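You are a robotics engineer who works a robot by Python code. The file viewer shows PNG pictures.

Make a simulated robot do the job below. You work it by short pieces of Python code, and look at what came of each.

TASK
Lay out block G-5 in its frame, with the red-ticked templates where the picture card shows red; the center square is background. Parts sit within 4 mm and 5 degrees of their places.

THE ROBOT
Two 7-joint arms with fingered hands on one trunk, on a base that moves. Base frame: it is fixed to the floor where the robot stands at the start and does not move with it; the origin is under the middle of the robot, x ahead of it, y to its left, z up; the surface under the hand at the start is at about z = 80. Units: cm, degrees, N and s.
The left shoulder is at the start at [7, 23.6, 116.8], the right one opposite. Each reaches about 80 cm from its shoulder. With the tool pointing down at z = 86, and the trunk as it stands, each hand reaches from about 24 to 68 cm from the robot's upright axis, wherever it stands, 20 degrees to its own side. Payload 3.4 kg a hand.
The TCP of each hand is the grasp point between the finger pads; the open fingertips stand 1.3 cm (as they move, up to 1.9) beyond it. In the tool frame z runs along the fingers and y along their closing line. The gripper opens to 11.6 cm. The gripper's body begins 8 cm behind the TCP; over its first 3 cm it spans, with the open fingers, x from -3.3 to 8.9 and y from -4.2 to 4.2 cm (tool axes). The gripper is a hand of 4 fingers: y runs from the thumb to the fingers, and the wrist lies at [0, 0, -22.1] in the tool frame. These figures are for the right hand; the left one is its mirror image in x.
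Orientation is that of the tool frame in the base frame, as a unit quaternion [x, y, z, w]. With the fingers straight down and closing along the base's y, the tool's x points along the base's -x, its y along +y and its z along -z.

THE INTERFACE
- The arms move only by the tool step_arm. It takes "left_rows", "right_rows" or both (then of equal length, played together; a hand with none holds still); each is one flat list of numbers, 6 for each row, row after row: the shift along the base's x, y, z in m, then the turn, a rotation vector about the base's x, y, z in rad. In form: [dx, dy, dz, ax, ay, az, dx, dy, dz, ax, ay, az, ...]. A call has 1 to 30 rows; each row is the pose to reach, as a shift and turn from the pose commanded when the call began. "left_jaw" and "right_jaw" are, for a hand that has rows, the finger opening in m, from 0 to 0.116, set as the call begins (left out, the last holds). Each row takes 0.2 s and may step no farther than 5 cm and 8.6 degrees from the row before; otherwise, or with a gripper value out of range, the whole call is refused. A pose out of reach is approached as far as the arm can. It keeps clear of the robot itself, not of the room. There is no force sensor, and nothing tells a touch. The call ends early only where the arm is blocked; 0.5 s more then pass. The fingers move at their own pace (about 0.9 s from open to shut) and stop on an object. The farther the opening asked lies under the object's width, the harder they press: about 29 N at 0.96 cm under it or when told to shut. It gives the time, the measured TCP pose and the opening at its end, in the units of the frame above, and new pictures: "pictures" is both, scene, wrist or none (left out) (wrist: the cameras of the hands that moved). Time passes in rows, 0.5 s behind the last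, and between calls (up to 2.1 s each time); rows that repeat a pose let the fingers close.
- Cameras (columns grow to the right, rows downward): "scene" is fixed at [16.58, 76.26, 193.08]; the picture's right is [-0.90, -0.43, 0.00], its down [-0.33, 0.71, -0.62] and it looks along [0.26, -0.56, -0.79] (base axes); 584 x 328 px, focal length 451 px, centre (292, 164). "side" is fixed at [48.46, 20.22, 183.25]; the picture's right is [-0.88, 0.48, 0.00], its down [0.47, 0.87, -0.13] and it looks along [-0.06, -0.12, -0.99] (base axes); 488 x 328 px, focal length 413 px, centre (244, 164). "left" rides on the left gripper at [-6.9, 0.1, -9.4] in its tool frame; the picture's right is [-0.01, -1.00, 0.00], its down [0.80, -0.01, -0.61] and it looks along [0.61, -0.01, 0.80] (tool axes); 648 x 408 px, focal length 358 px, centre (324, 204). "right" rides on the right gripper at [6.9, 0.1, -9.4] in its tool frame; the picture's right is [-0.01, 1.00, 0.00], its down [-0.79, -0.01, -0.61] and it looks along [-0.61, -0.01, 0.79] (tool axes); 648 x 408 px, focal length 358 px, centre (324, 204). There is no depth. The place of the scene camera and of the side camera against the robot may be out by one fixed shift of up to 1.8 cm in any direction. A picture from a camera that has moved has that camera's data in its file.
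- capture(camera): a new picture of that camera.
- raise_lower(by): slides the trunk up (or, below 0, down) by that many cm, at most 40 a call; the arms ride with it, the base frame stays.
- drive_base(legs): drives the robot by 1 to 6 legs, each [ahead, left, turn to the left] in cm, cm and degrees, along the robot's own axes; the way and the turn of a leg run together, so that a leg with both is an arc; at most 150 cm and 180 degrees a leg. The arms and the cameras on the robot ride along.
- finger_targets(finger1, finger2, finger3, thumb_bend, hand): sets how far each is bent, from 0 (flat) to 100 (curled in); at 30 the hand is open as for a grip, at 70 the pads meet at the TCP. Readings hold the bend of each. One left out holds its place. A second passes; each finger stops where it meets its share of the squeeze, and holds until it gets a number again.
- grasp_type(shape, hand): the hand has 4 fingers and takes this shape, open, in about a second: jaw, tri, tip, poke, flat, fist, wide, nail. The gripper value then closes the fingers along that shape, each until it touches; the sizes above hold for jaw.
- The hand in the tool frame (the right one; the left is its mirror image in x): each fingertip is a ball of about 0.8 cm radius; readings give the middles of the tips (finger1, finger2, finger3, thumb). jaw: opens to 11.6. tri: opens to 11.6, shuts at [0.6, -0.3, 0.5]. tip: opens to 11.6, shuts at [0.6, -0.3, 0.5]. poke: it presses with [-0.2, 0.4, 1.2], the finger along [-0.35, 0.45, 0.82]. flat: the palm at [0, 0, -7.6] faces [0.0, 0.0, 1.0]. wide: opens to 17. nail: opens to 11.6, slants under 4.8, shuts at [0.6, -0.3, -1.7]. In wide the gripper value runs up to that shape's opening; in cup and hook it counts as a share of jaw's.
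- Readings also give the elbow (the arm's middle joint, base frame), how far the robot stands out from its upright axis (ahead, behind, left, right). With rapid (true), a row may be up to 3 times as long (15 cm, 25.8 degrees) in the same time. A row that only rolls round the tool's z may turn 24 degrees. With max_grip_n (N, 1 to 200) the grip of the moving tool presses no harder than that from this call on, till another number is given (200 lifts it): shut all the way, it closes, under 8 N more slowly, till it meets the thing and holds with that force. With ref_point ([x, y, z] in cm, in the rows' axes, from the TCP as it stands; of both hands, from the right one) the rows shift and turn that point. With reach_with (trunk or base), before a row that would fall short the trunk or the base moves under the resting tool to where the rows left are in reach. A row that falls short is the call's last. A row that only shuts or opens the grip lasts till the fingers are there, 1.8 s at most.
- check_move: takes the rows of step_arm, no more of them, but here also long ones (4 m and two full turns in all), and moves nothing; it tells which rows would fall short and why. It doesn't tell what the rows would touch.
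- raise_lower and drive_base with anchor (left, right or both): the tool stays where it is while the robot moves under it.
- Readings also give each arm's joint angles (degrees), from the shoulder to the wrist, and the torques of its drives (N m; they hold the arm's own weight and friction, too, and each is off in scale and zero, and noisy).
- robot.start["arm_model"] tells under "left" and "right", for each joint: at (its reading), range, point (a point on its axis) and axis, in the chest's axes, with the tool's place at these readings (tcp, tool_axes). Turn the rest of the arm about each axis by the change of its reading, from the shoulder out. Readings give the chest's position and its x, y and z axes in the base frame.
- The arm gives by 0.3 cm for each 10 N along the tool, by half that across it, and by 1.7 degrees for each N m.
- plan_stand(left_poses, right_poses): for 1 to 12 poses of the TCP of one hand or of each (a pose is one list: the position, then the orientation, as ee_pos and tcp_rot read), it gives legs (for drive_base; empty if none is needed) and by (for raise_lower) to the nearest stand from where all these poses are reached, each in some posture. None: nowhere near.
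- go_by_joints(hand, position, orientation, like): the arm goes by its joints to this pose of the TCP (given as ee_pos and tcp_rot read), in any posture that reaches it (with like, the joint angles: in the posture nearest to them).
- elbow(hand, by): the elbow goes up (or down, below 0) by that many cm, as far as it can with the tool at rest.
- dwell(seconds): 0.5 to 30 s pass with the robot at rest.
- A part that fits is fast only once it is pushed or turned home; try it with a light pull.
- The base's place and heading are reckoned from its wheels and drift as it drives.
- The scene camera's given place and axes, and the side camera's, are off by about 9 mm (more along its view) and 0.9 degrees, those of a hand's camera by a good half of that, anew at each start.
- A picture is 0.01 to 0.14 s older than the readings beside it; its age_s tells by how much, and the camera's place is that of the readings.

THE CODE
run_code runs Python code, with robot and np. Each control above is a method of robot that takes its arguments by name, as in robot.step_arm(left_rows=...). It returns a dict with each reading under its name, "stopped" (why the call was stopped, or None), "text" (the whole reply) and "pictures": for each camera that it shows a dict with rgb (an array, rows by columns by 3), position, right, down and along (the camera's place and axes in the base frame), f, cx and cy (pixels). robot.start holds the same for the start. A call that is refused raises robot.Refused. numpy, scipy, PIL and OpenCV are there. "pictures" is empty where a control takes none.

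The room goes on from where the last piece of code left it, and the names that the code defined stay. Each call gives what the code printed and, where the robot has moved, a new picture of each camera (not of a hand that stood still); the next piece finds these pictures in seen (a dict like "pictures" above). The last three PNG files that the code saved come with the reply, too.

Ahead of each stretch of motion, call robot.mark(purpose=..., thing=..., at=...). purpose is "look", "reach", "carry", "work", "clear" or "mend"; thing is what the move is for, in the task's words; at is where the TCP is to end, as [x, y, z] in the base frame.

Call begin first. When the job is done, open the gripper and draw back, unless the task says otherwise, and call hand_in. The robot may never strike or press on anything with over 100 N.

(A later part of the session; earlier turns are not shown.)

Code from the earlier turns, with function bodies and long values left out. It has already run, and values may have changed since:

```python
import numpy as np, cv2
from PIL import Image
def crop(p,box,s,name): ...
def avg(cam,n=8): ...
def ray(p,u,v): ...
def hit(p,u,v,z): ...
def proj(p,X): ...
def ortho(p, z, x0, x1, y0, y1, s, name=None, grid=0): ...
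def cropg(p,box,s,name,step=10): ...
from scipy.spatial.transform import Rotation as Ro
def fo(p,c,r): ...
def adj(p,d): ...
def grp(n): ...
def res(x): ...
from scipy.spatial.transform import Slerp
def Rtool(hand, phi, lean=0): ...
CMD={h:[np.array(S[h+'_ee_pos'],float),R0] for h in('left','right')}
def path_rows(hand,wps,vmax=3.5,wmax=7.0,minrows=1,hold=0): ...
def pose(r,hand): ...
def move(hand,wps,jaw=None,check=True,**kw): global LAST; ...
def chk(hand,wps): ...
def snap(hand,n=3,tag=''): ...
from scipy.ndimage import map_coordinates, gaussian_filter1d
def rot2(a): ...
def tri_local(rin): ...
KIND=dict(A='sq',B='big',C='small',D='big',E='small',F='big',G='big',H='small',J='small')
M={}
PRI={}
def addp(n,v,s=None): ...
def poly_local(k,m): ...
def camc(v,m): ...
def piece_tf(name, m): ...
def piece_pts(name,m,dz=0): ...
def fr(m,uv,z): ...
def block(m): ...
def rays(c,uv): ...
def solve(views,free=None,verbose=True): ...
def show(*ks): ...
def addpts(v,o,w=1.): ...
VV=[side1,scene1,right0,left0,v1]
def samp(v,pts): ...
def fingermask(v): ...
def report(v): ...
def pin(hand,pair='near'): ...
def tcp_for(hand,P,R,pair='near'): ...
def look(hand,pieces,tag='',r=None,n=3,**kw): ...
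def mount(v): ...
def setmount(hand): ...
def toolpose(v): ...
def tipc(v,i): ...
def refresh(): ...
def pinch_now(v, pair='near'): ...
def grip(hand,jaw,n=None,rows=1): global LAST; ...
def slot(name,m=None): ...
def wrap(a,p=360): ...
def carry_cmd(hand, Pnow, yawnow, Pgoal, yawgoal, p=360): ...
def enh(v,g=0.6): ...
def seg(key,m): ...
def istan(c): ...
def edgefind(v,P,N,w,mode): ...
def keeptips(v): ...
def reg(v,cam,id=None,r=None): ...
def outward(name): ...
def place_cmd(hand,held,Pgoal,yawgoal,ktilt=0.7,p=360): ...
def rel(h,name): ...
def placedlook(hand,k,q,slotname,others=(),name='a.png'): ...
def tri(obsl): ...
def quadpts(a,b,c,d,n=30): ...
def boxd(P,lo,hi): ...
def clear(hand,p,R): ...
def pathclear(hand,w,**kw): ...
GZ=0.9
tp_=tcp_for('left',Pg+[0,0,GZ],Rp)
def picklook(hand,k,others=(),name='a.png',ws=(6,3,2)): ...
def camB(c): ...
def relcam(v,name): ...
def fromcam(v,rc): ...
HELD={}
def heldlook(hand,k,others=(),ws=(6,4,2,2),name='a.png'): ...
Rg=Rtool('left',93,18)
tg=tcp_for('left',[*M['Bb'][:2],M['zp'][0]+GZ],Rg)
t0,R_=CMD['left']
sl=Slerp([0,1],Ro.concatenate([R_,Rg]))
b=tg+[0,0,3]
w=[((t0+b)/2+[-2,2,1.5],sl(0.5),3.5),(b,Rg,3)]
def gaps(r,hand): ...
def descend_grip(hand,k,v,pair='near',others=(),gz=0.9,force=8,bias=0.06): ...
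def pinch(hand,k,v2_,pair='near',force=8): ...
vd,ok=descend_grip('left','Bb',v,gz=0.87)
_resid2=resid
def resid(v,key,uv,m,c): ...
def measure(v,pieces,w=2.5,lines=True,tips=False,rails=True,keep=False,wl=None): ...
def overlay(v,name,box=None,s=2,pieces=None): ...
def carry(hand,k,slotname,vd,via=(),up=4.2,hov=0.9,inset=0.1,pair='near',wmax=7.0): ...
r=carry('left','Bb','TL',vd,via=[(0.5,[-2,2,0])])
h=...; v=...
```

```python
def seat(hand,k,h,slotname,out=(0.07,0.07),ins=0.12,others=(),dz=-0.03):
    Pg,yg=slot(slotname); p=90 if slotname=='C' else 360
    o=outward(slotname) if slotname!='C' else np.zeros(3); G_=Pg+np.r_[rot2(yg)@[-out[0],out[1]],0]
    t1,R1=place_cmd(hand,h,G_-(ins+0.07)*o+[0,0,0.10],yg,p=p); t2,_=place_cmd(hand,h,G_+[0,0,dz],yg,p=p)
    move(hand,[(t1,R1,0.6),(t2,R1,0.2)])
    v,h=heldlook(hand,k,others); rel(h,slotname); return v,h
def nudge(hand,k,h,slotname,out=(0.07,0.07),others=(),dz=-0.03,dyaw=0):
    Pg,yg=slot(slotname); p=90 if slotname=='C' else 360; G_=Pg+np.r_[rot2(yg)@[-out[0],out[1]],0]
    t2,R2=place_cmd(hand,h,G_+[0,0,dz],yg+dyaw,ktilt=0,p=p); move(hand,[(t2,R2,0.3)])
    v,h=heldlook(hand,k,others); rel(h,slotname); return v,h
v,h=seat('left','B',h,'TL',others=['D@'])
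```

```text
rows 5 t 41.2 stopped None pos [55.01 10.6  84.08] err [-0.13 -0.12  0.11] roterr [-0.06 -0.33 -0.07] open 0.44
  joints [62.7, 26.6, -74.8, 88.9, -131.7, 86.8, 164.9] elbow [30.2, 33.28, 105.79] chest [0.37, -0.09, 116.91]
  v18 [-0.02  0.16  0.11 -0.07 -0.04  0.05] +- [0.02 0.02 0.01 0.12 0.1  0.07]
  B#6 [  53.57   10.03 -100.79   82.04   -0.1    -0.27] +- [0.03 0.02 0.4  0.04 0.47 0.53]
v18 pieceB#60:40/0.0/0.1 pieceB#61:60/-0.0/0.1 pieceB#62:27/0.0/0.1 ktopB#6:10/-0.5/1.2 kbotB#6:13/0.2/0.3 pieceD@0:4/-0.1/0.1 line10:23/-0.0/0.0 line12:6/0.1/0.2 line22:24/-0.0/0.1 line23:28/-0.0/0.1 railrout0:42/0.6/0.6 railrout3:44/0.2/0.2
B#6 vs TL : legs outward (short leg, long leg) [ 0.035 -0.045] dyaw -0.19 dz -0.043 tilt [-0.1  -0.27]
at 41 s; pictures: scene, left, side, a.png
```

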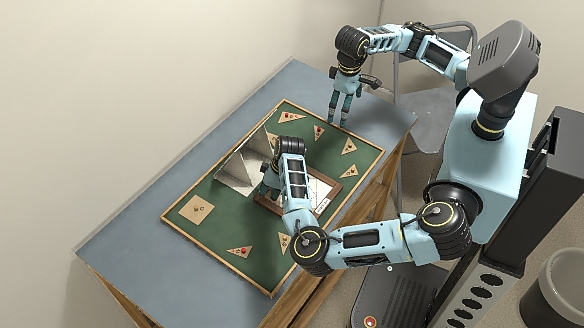

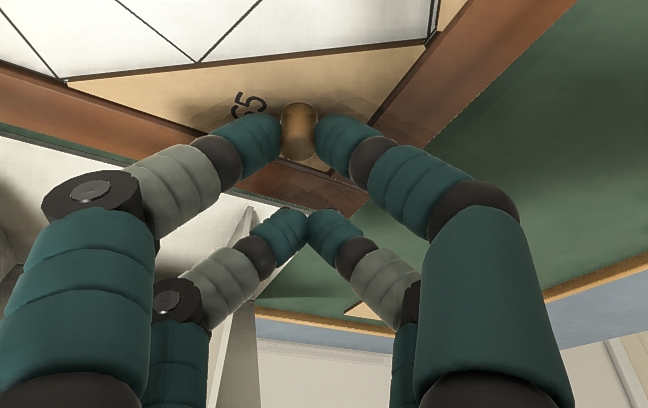

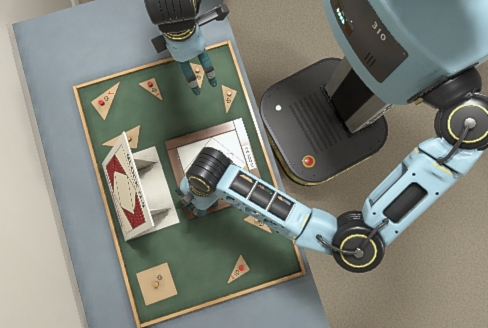

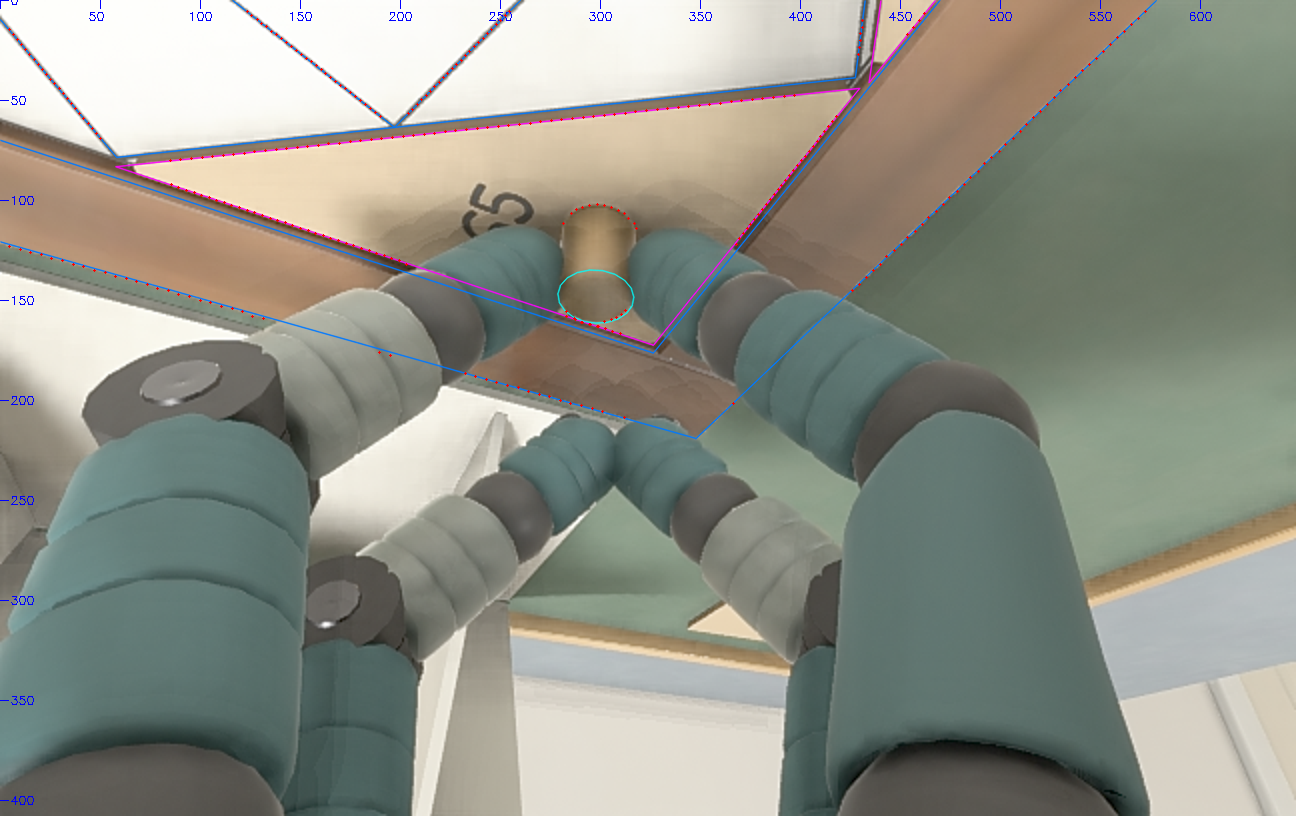

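```python
v,h=nudge('left','B',h,'TL',out=(0.09,0.11),others=['D@'],dz=-0.02)
```

```text
rows 1 t 42.0 stopped None pos [55.17 10.67 84.16] err [-0.13 -0.08  0.17] roterr [ 0.21 -0.07  0.02] open 0.44
  joints [62.9, 26.1, -74.8, 88.0, -131.5, 87.2, 164.8] elbow [29.95, 33.08, 105.76] chest [0.39, -0.1, 116.91]
  v19 [-0.01  0.16  0.   -0.07 -0.08  0.04] +- [0.02 0.02 0.01 0.12 0.1  0.07]
  B#7 [  53.74   10.07 -100.6    82.04   -0.28    0.34] +- [0.03 0.02 0.37 0.03 0.43 0.51]
v19 pieceB#70:40/0.0/0.1 pieceB#71:60/0.0/0.1 pieceB#72:28/0.0/0.0 ktopB#7:11/-0.8/0.8 kbotB#7:13/0.4/0.5 line10:20/-0.1/0.1 line12:5/0.0/0.2 line13:60/0.1/0.1 line22:22/-0.1/0.1 line23:24/-0.1/0.1 railrout0:46/0.3/0.3 railrout3:45/-0.0/0.1
B#7 vs TL : legs outward (short leg, long leg) [0.105 0.111] dyaw -0.01 dz -0.040 tilt [-0.28  0.34]
at 42 s; pictures: scene, side, a.png
```

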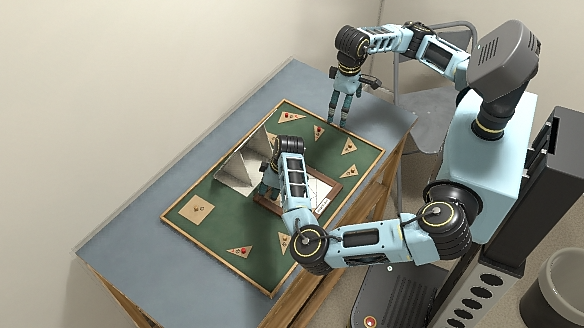

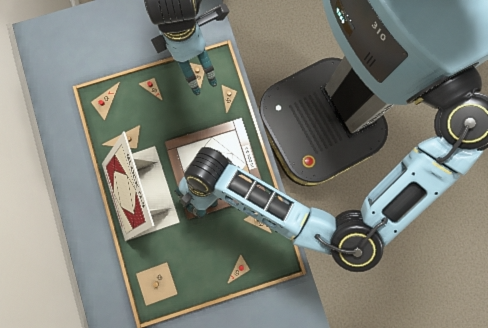

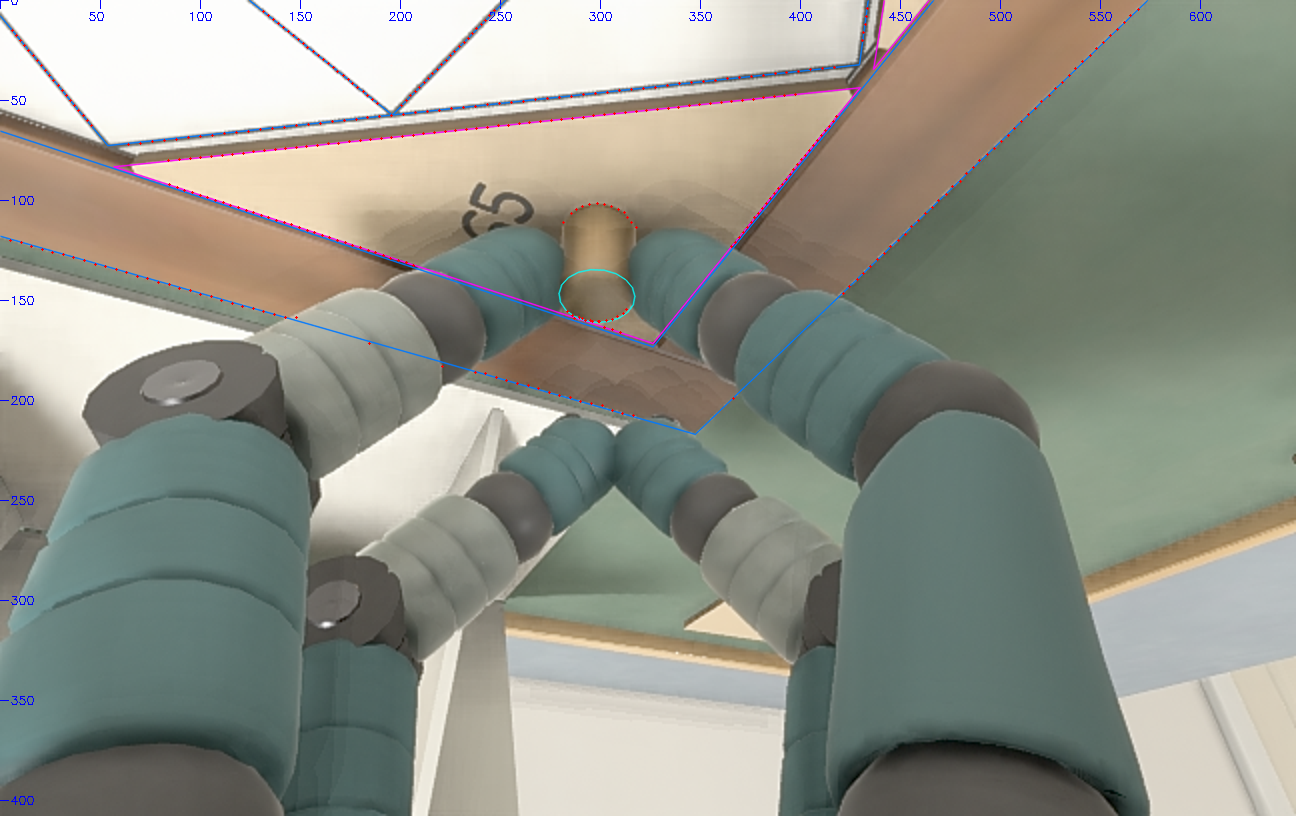

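```python
robot.mark(purpose="clear",thing="large plain G5 template in the far-left corner",at=[float(a) for a in CMD['left'][0]+[0,0,3]])
r=grip('left',2.4,rows=3)
v=placedlook('left','B',M[h],'TL',['D@'],name='b.png')
g=gaps(r,'left'); print(g)
if g[0]>1.8:
    Rg=Rtool('left',120,5); tg=tcp_for('left',[*M['C'][:2],M['zp'][0]+GZ],Rg); t0,R_=CMD['left']
    w=[(t0+[0,0,3],R_,2.2),(tg+[0,0,3.5],Rg,4),(tg+[0,0,3],Rg,2)]
    print(pathclear('left',w),chk('left',w+[(tg,Rg)]))
    robot.mark(purpose="reach",thing="small red-ticked G5 template (left)",at=[float(a) for a in tg])
    r=move('left',w,jaw=2.4); print(r['left_fingertips'])
    v=picklook('left','C',['E','D@','B@'])
```

```text
t 43.4 None open 2.61 [60.0, 62.0, 62.0, 61.0] [[-1.9, 2.17, 0.35], [1.9, 1.97, 0.38], [1.98, -2.02, 0.38], [-1.77, -2.1, 0.41]] [55.17, 10.7, 84.17]
B@ vs TL : legs outward (short leg, long leg) [0.083 0.067] dyaw 0.21 
v20 pieceB@0:42/-0.2/0.2 pieceB@1:60/-0.2/0.2 pieceB@2:31/-0.1/0.1 ktopB@:13/-0.2/1.0 kbotB@:12/0.3/0.4 line10:20/0.0/0.0 line12:4/0.2/0.2 line22:21/-0.1/0.1 line23:23/0.1/0.1 railrout0:45/0.7/0.7 railrout3:47/0.2/0.3
(np.float64(2.67), np.float64(2.39))
[ 2.8  3.1  3.4  4.   4.8  5.9  7.   7.7  8.6  9.6 10.6 11.7 12.9 13.8
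 14.1] every row is in reach
left fingertips at the last pose, as now bent (base frame): [[50.7, 28.9, 81.9], [52.8, 25.7, 82.3], [56.3, 27.7, 82.3], [54.5, 30.9, 81.9]]
rows 15 t 47.7 stopped None pos [53.63 28.48 85.63] err [-0.06  0.09  0.19] roterr [ 0.09  0.18 -0.16] open 2.56
  joints [66.8, 51.2, -72.9, 84.1, -101.7, 83.0, 60.8] elbow [25.07, 43.18, 109.71] chest [0.41, 0.02, 116.74]
[[-1.92, 2.01, 0.42], [1.9, 1.97, 0.38], [1.98, -2.02, 0.38], [-1.77, -2.1, 0.41]]
  C [52.76 29.99  3.18] +- [0.  0.  0.1]
  v21 [ 0.05  0.04 -0.03  0.    0.09 -0.03] +- [0.03 0.02 0.02 0.05 0.09 0.06]
moved [0.   0.   0.02] pinch [52.7  30.01 84.92]
v21 pieceC0:45/-0.0/0.1 pieceC1:39/-0.1/0.1 pieceC2:26/-0.1/0.1 ktopC:14/-0.1/0.2 kbotC:14/0.2/0.2 pieceE0:31/-0.1/0.2 pieceE1:51/-0.1/0.1 pieceE2:9/0.1/0.2 ktopE:14/0.1/0.2 kbotE:13/0.2/0.3 pieceB@0:14/-0.2/0.2 pieceB@2:9/-0.1/0.1 kbotB@:9/0.3/0.7 railrout0:28/0.1/0.2
at 48 s; pictures: scene, left, side, b.png, a.png
```

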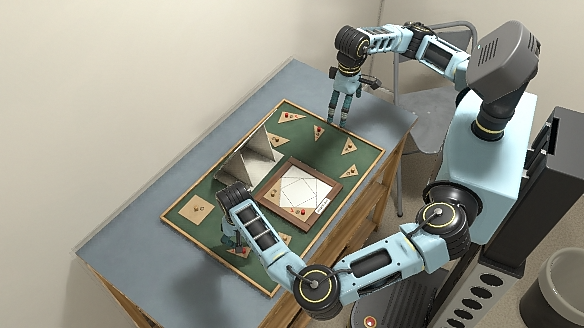

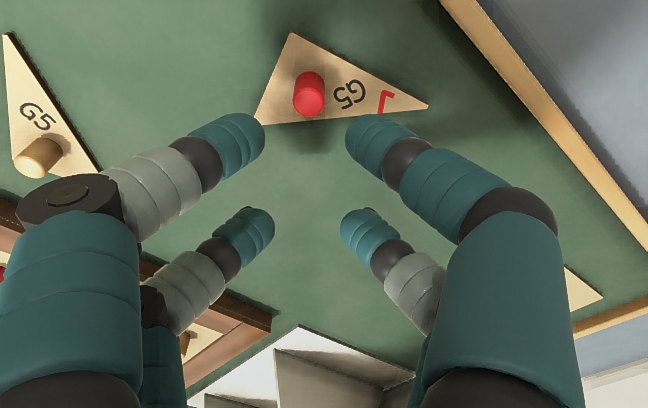

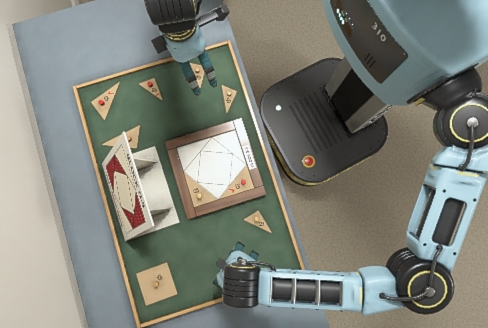

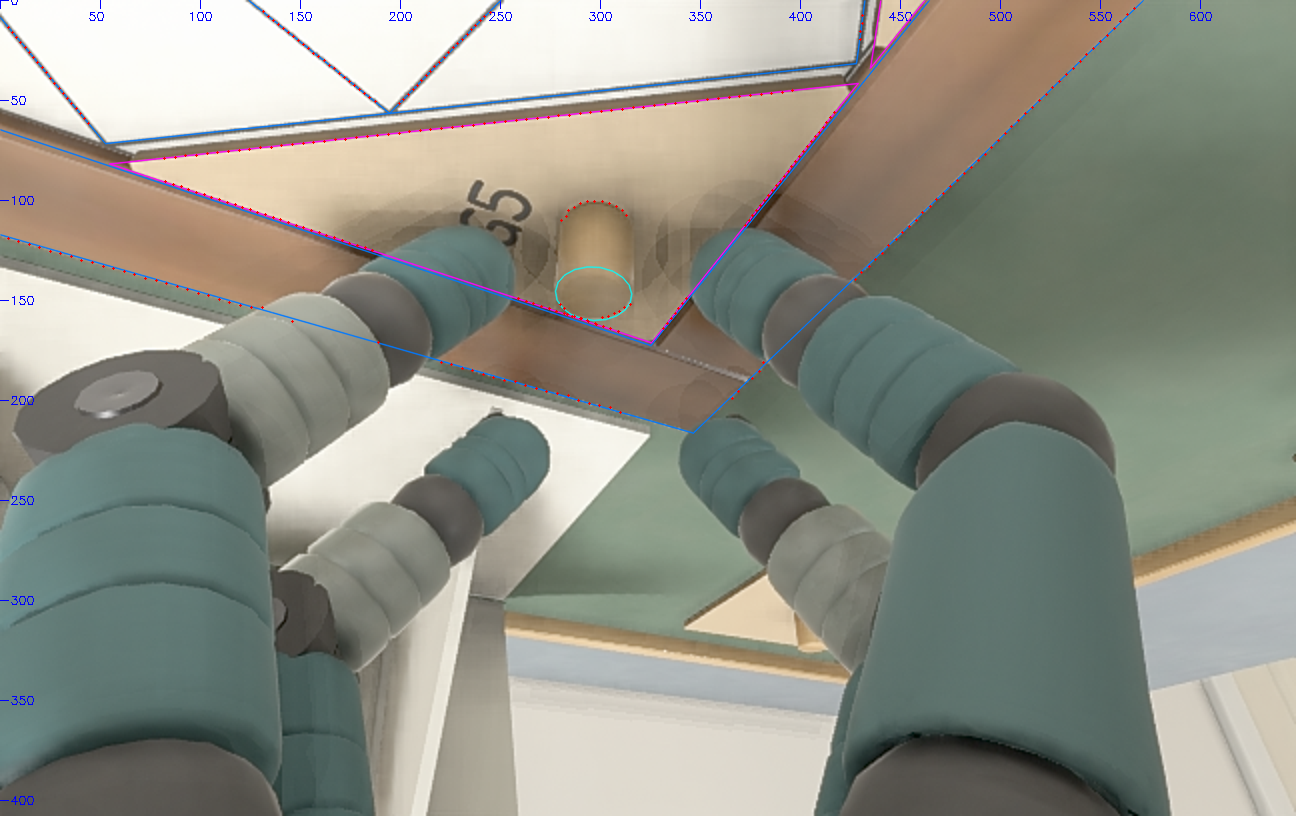

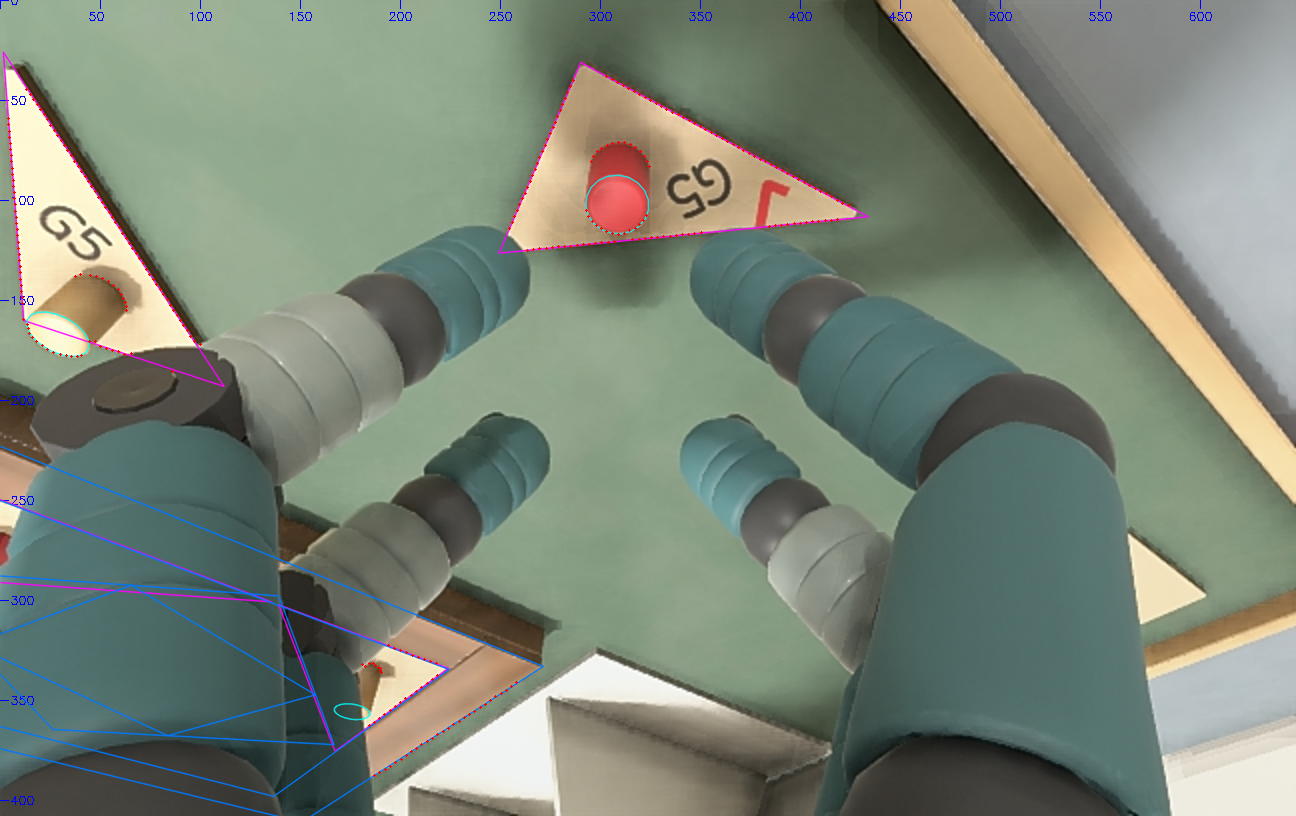

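```python
vd,ok=descend_grip('left','C',v,gz=0.87,others=['E']); print(ok)
```

```text
rows 4 t 49.0 stopped None pos [53.64 28.43 82.54] err [-0.07 -0.    0.36] roterr [ 0.18  0.13 -0.06] open 2.57
  joints [64.1, 49.8, -74.0, 81.5, -103.3, 79.2, 59.9] elbow [24.89, 42.81, 108.8] chest [0.29, 0.02, 116.81]
pinch error [ 0.01 -0.06  0.07] edge pts 91
  v22 [-0.03 -0.03 -0.07 -0.01  0.04 -0.02] +- [0.02 0.02 0.02 0.09 0.09 0.07]
t 51.0 None open 0.72 [68.0, 72.0, 71.0, 66.0] [[-1.89, 1.2, 0.4], [1.84, 0.52, 0.44], [1.82, -0.71, 0.37], [-1.77, -1.11, 0.33]] [53.68, 28.4, 82.38]
gaps near, far (np.float64(0.71), np.float64(-0.37))
True
at 51 s; pictures: scene, left, side, a.png
```

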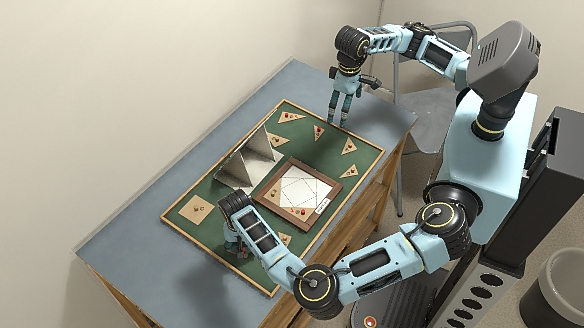

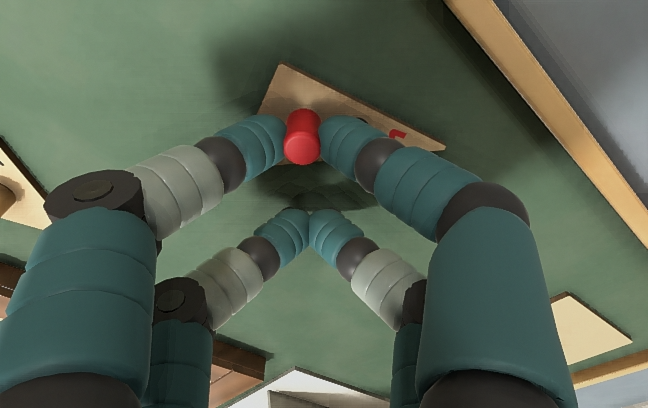

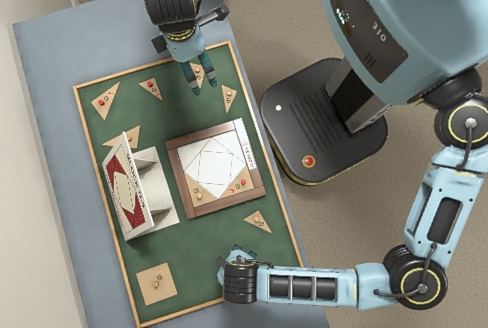

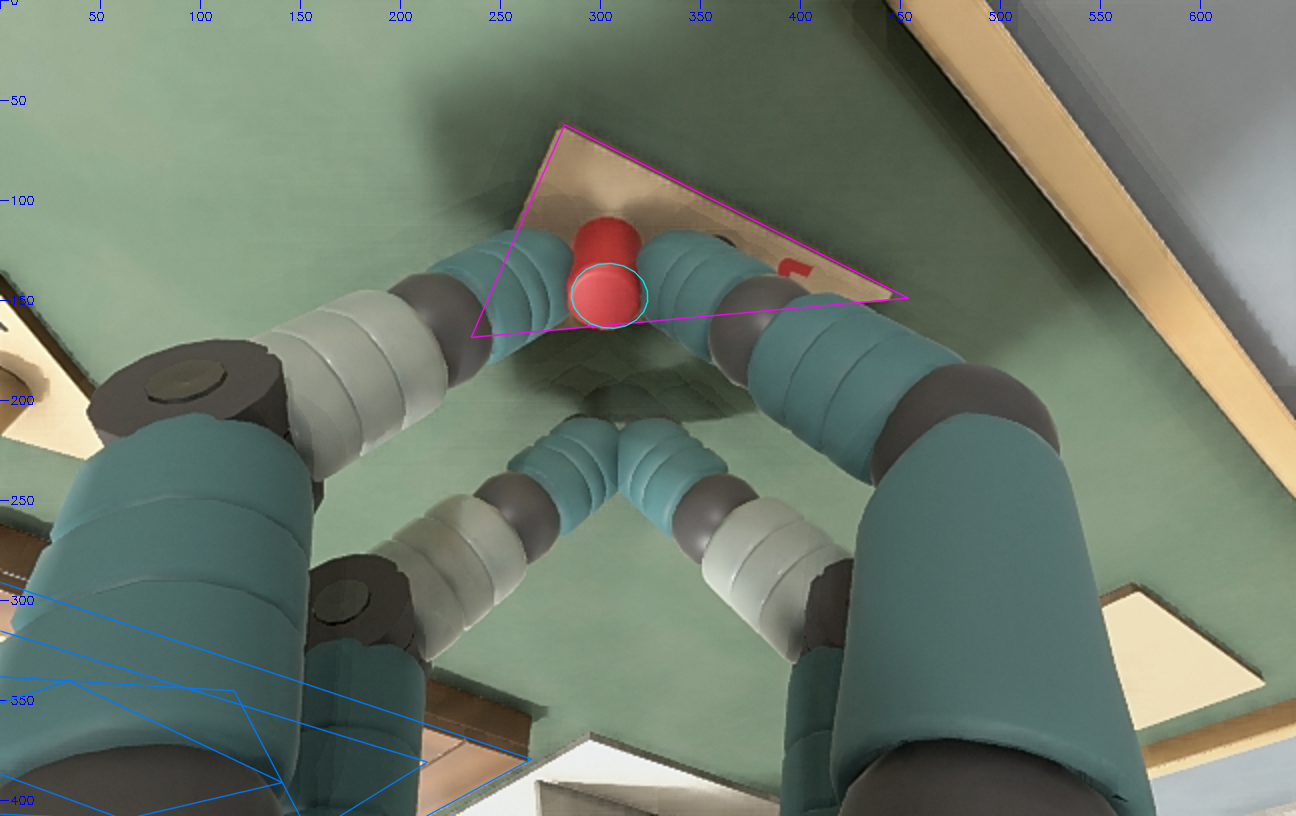

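```python
robot.mark(purpose="carry",thing="small red-ticked G5 template to the left triangle of the block",at=[float(a) for a in tcp_for('left',slot('L')[0]+[0,0,GZ],Rtool('left',50,5))])
r=carry('left','C','L',vd,up=4.5)
if r: v,h=heldlook('left','C',['D@','B@']); rel(h,'L')
```

```text
card clearance 7.3 every row is in reach
rows 5 t 52.7 stopped None pos [53.71 28.46 86.24] err [-0.    0.03  0.06] roterr [ 0.09  0.18 -0.16] open 0.69
  joints [67.1, 51.4, -72.3, 84.5, -101.6, 83.9, 61.0] elbow [25.15, 43.32, 110.23] chest [0.37, 0.07, 116.64]
gaps (np.float64(0.71), np.float64(-0.37))
rows 13 t 56.8 stopped None pos [47.93  9.27 84.4 ] err [-0.16  0.03  0.11] roterr [0.03 0.08 0.29] open 0.69
  joints [69.0, 30.3, -80.9, 89.4, -103.4, 86.5, 17.9] elbow [30.64, 34.79, 108.33] chest [0.4, -0.04, 117.03]
gaps (np.float64(0.71), np.float64(-0.37))
  v24 [-0.07  0.06 -0.09  0.04 -0.09  0.07] +- [0.02 0.02 0.01 0.06 0.06 0.05]
  C#8 [ 49.11  10.78 -67.23  82.84  -0.36   0.08] +- [0.04 0.02 0.39 0.1  0.9  0.98]
v24 pieceC#80:54/-0.0/0.1 pieceC#82:14/0.0/0.2 ktopC#8:6/0.2/1.2 kbotC#8:7/0.4/1.1 pieceD@0:60/-0.1/0.1 pieceD@1:12/1.4/1.4 pieceD@2:10/0.1/0.1 pieceB@0:52/-0.1/0.1 pieceB@1:60/-0.2/0.3 pieceB@2:19/0.0/0.1 ktopB@:14/-0.4/0.6 kbotB@:12/0.3/0.3 line10:11/0.1/0.2 line11:39/0.0/0.2 line20:26/-0.1/0.2 line21:15/0.1/0.1 line23:8/-0.1/0.1 railrout0:60/0.1/0.2 railrout1:27/0.3/0.3 railrout2:19/0.4/0.4
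C#8 vs L : legs outward (short leg, long leg) [ 0.052 -0.173] dyaw -0.32 dz 0.761 tilt [-0.36  0.08]
at 57 s; pictures: scene, left, side, a.png
```

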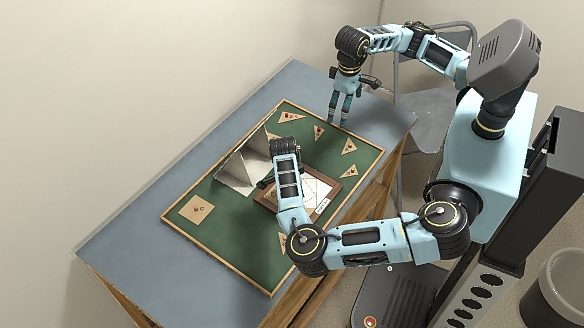

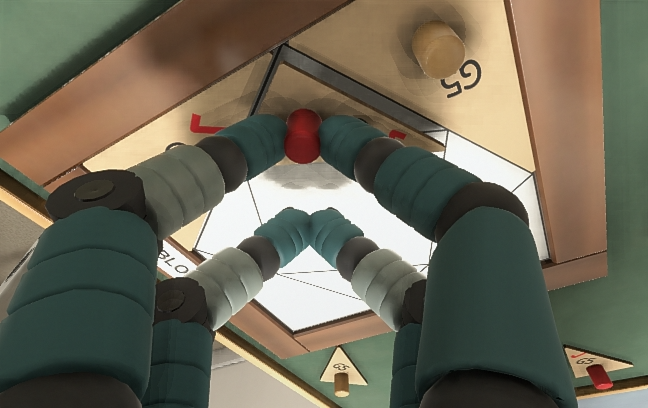

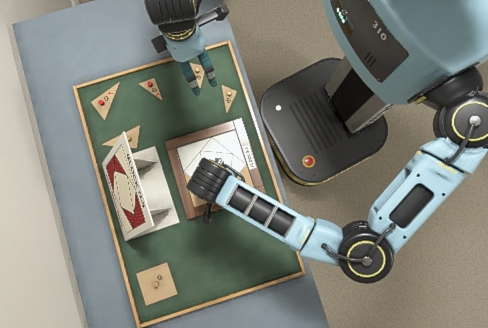

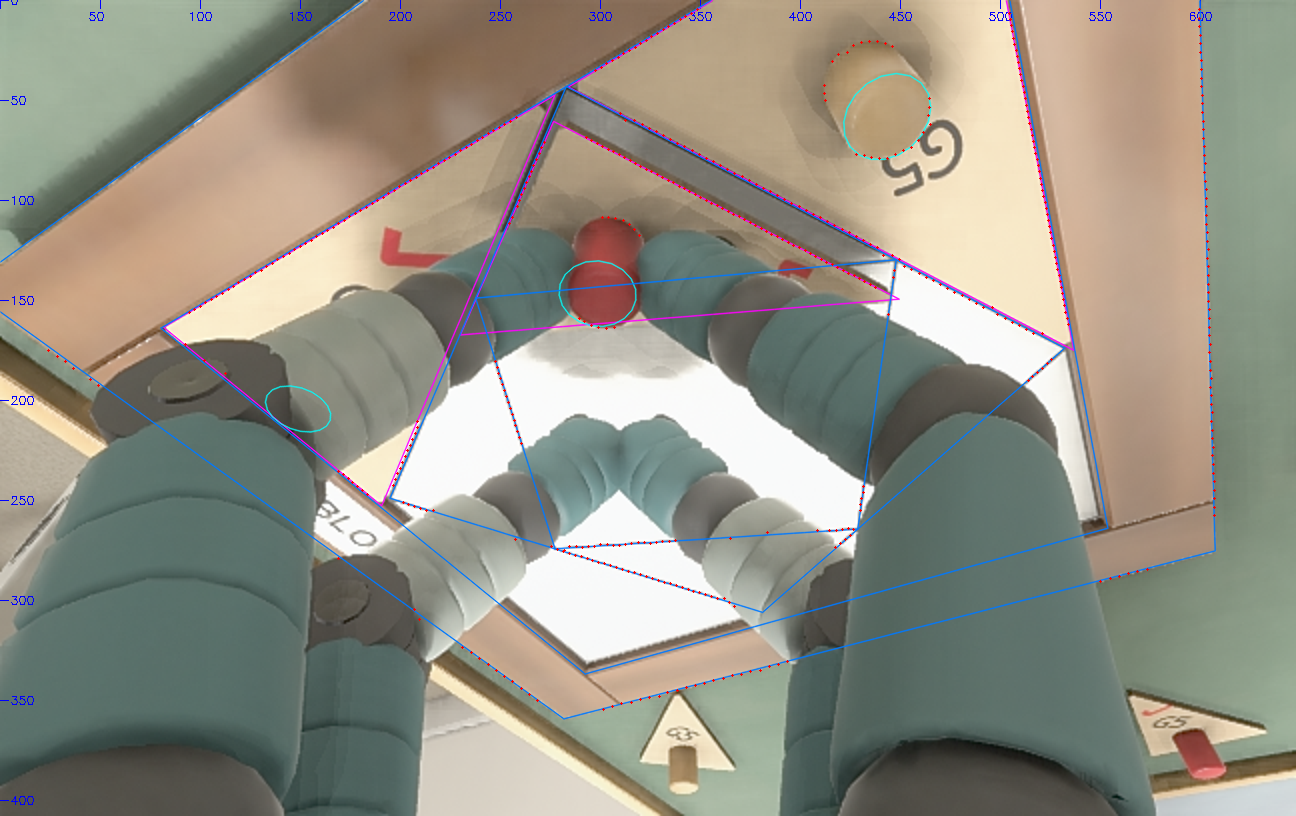

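```python
overlay(enh(v),'a.png',(230,35,370,175),8)
cropg(enh(v,.7),(230,35,370,175),8,'b.png',20)
```

```text
at 57 s; pictures: a.png, b.png
```

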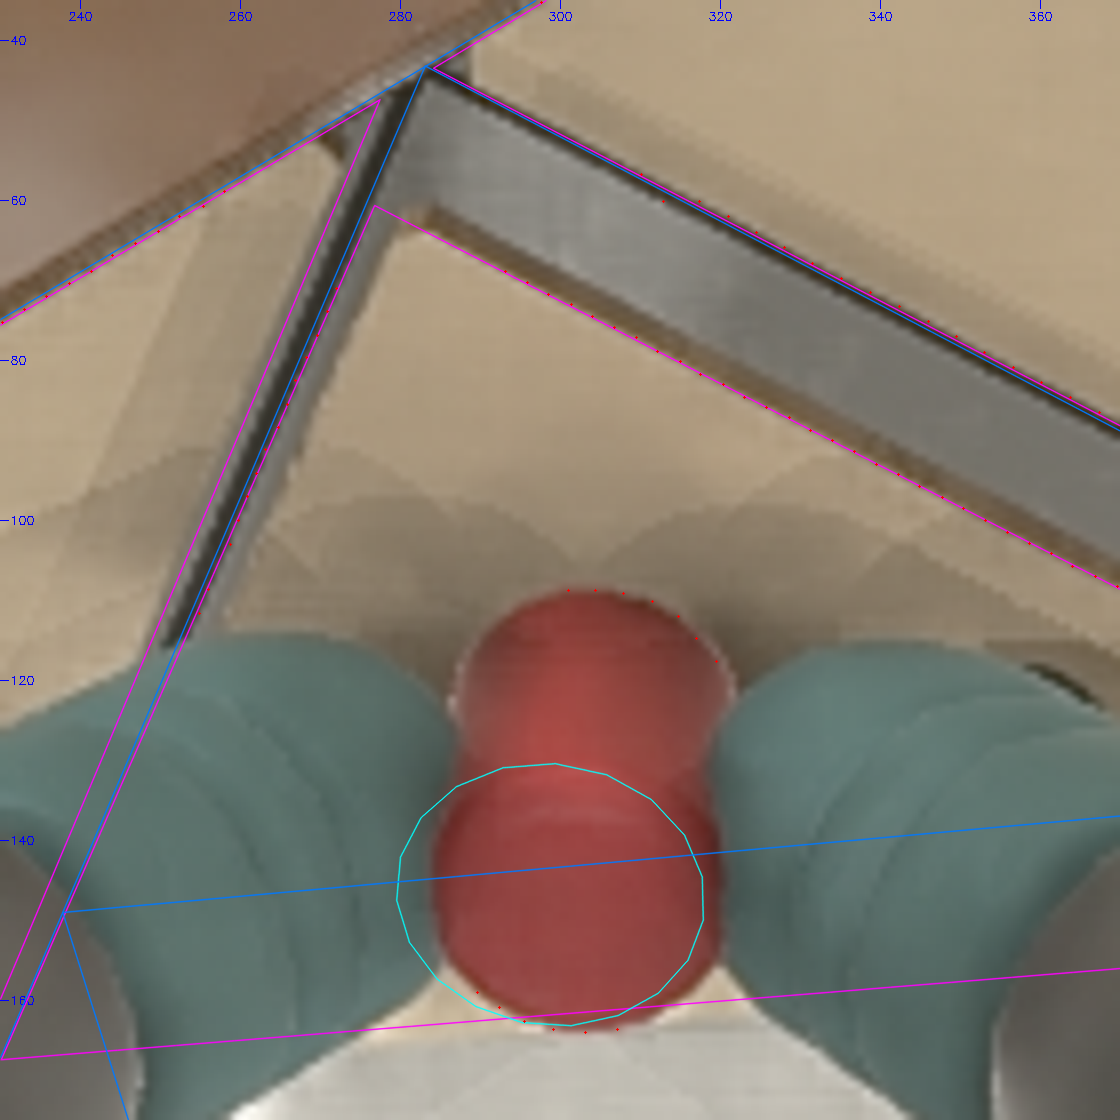

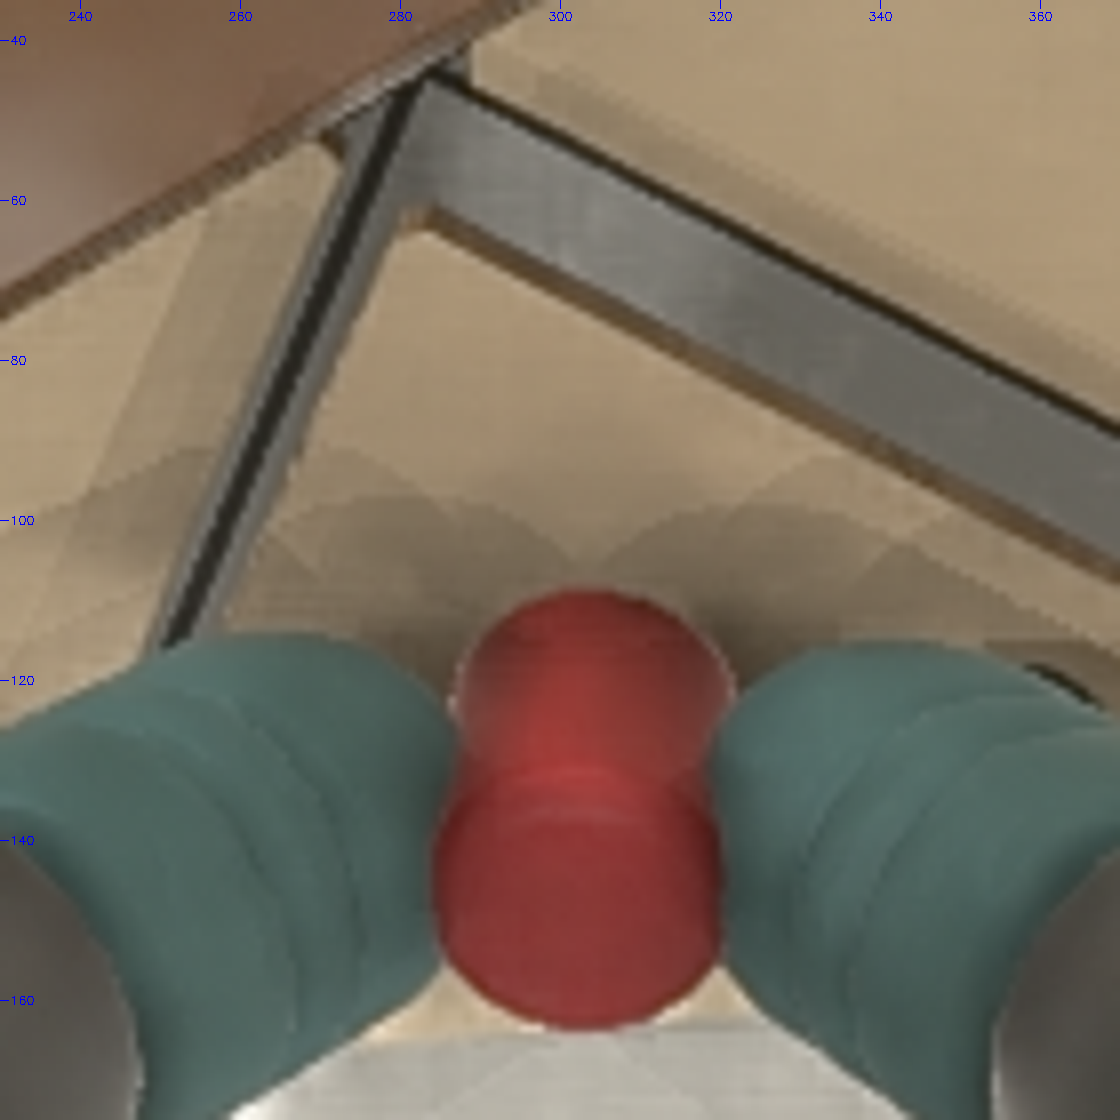

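```python
def edgefind(v,P,N,w,mode):
    s=np.arange(-w-3,w+3.01,0.25); H_,W_=v['rgb'].shape[:2]
    pts=P[:,None]+s[None,:,None]*N[:,None]; C=samp(v,pts); out=[]
    fm=fingermask(v) if v['cam'] in('left','right') else np.zeros((H_,W_),bool)
    for j in range(len(P)):
        q=P[j]
        if not(4<q[0]<W_-4 and 4<q[1]<H_-4): continue
        if mode!='tip' and fm[int(q[1]),int(q[0])]: continue
        c=C[j]; Y=c.mean(1); ok=np.abs(s)<=w; g=gaussian_filter1d(c,2,axis=0,order=1)*4
        if mode=='line': sc=gaussian_filter1d(Y,3,order=2)*16; th=3
        elif mode=='dark': sc=-g[:,0]; th=4
        elif mode=='white': sc=-g[:,2]; th=15
        elif mode in('any','piece'): sc=np.linalg.norm(g,axis=1); th=8
        elif mode=='tip': sc=g[:,0]; th=8
        sc2=np.where(ok,sc,-1); i=int(np.argmax(sc2))
        if mode in('dark','piece'):
            lo=max(th,0.3*sc2[i],(0.06 if mode=='dark' else 0.10)*c[4:10,0].mean())
            pk=[k for k in range(1,len(s)-1) if ok[k] and sc[k]>=sc[k-1] and sc[k]>sc[k+1] and sc[k]>lo]
            if not pk: continue
            i=pk[0]
        if sc[i]<th or not ok[i-1] or not ok[i+1]: continue
        d=sc[i-1]-2*sc[i]+sc[i+1]; o=s[i]+(0.125*(sc[i-1]-sc[i+1])/d if d<0 else 0)
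        ci=c[max(i-10,0)]; co=c[min(i+10,len(s)-1)]
        if mode in('piece','dark') and not(istan(ci) and istan(c[max(i-6,0)])): continue
        if mode=='line' and (min(ci.min(),co.min())<60 or ci[2]<0.85*ci[0] or co[2]<0.85*co[0]): continue
        if mode=='white' and (ci.min()<120 or ci[2]<0.8*ci[0]): continue
        if mode=='tip' and not(ci[1]>1.15*ci[0]): continue
        out.append(q+o*N[j])
    return np.array(out).reshape(-1,2)
def fingermask(v):
    if 'fm2' in v: return v['fm2']
    im=cv2.GaussianBlur(np.float32(v['rgb']),(0,0),1.0); r_,g_,b_=im[...,0],im[...,1],im[...,2]
    m=(b_>1.22*r_)&(g_>1.22*r_)
    m=cv2.morphologyEx(m.astype(np.uint8),cv2.MORPH_OPEN,np.ones((3,3)))
    v['fm2']=cv2.dilate(m,np.ones((5,5)))>0
    return v['fm2']
def refit(v,h,others,ws=(6,4,2,2)):
    for w_ in ws:
        measure(v,[h,*others],w=w_,wl=2); solve([v],free=[v['id'],h])
    HELD[v['cam']]=relcam(v,h); show(v['id'],h); report(v)
M[h]=PRI[h][0].copy(); refit(v,h,['D@','B@']); rel(h,'L'); overlay(enh(v),'a.png',(200,20,480,200),5)
for n_,s_ in(('D@','BL'),('B@','TL')): rel(n_,s_)
```

```text
v24 [-0.07  0.05 -0.09  0.03 -0.09  0.06] +- [0.02 0.02 0.01 0.06 0.06 0.05]
  C#8 [ 49.13  10.67 -67.37  82.81  -0.33   1.04] +- [0.02 0.02 0.34 0.04 0.58 0.54]
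v24 pieceC#80:53/-0.0/0.1 pieceC#81:7/0.0/0.1 pieceC#82:14/-0.0/0.3 ktopC#8:13/-0.3/0.3 kbotC#8:13/0.1/0.2 pieceD@0:60/-0.2/0.2 pieceD@1:19/-1.1/1.3 pieceD@2:9/0.0/0.1 pieceB@0:52/-0.1/0.1 pieceB@1:60/-0.2/0.2 pieceB@2:19/-0.1/0.1 ktopB@:14/-0.3/0.6 kbotB@:12/0.2/0.2 line10:14/0.0/0.3 line11:39/-0.0/0.2 line20:27/0.0/0.2 line21:17/0.0/0.1 line23:11/-0.0/0.1 railrout0:60/0.1/0.3 railrout1:27/0.3/0.3 railrout2:20/0.4/0.4
C#8 vs L : legs outward (short leg, long leg) [-0.059 -0.195] dyaw -0.46 dz 0.731 tilt [-0.33  1.04]
D@ vs BL : legs outward (short leg, long leg) [0.075 0.073] dyaw -0.03 
B@ vs TL : legs outward (short leg, long leg) [0.083 0.067] dyaw 0.21
at 57 s; pictures: a.png
```

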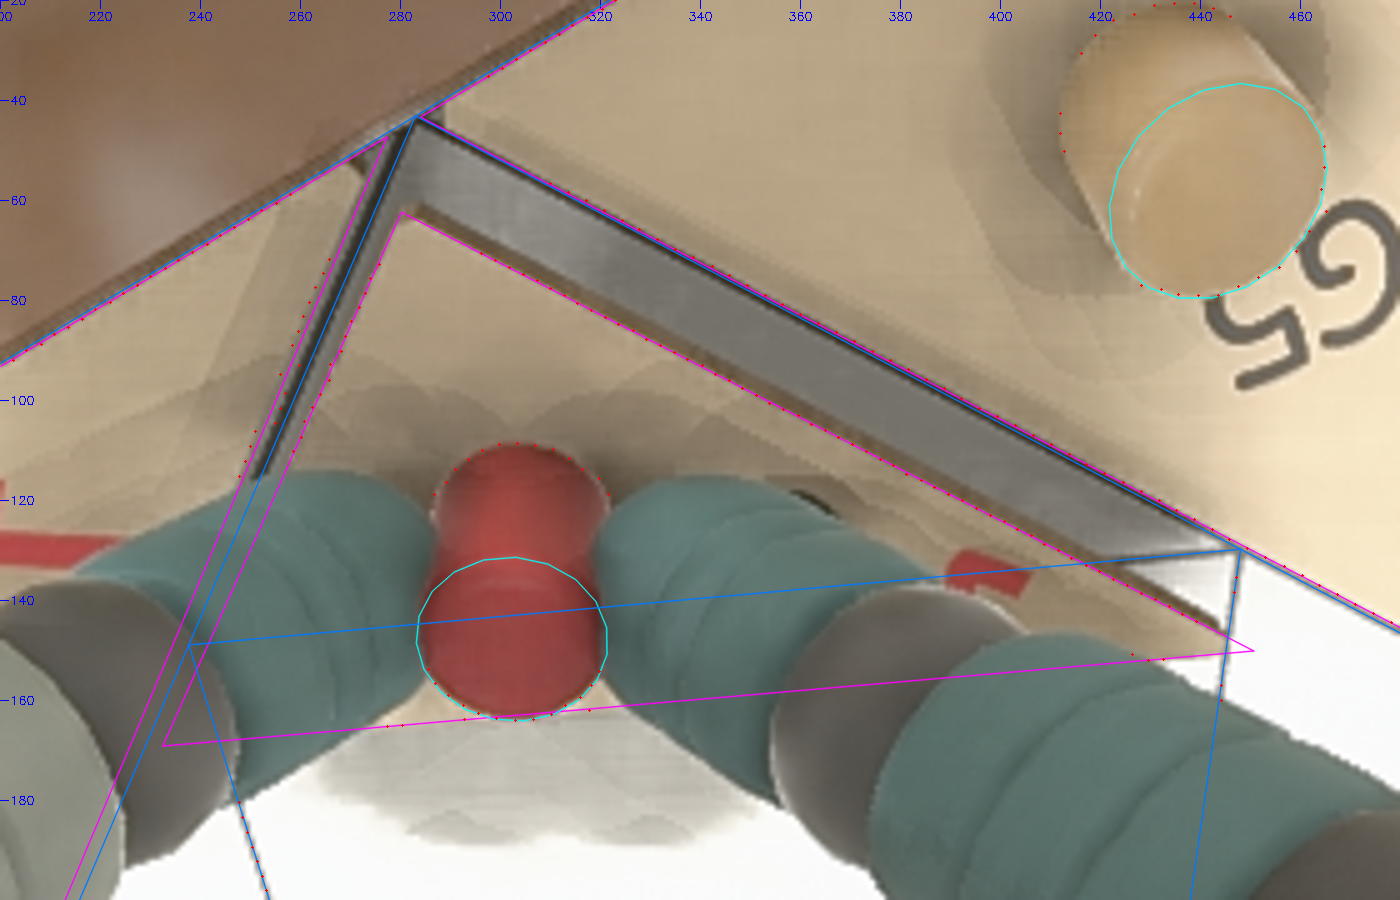

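```python
v,h=seat('left','C',h,'L',out=(0.12,0.12),ins=0.13,others=['D@','B@'])
overlay(enh(v),'b.png',(200,20,480,200),5)
```

```text
rows 5 t 58.3 stopped None pos [48.22  9.53 83.6 ] err [-0.08  0.01  0.09] roterr [ 0.2   0.48 -0.17] open 0.69
  joints [68.4, 30.2, -81.4, 88.7, -104.2, 85.6, 17.4] elbow [30.68, 34.93, 108.55] chest [0.39, -0.04, 117.03]
  v25 [ 0.06 -0.07 -0.01  0.11 -0.09  0.12] +- [0.02 0.02 0.01 0.06 0.06 0.04]
  C#9 [ 49.33  10.86 -67.24  81.98  -0.17   0.72] +- [0.02 0.02 0.34 0.04 0.58 0.58]
v25 pieceC#90:53/-0.0/0.1 pieceC#91:10/-0.0/0.2 pieceC#92:14/-0.0/0.1 ktopC#9:13/-0.0/0.1 kbotC#9:14/0.2/0.2 pieceD@0:56/-0.1/0.1 pieceD@1:5/-0.2/0.8 pieceD@2:10/-0.1/0.1 pieceB@0:58/-0.1/0.2 pieceB@1:20/-0.2/0.2 pieceB@2:33/-0.0/0.1 ktopB@:12/-0.6/0.8 kbotB@:11/0.5/0.5 line10:4/0.3/0.3 line11:44/-0.1/0.2 line20:26/-0.2/0.2 line21:20/0.1/0.1 railrout0:60/0.1/0.3 railrout1:27/0.5/0.5 railrout2:25/0.3/0.4
C#9 vs L : legs outward (short leg, long leg) [0.043 0.064] dyaw -0.34 dz -0.096 tilt [-0.17  0.72]
at 58 s; pictures: scene, left, side, a.png, b.png
```

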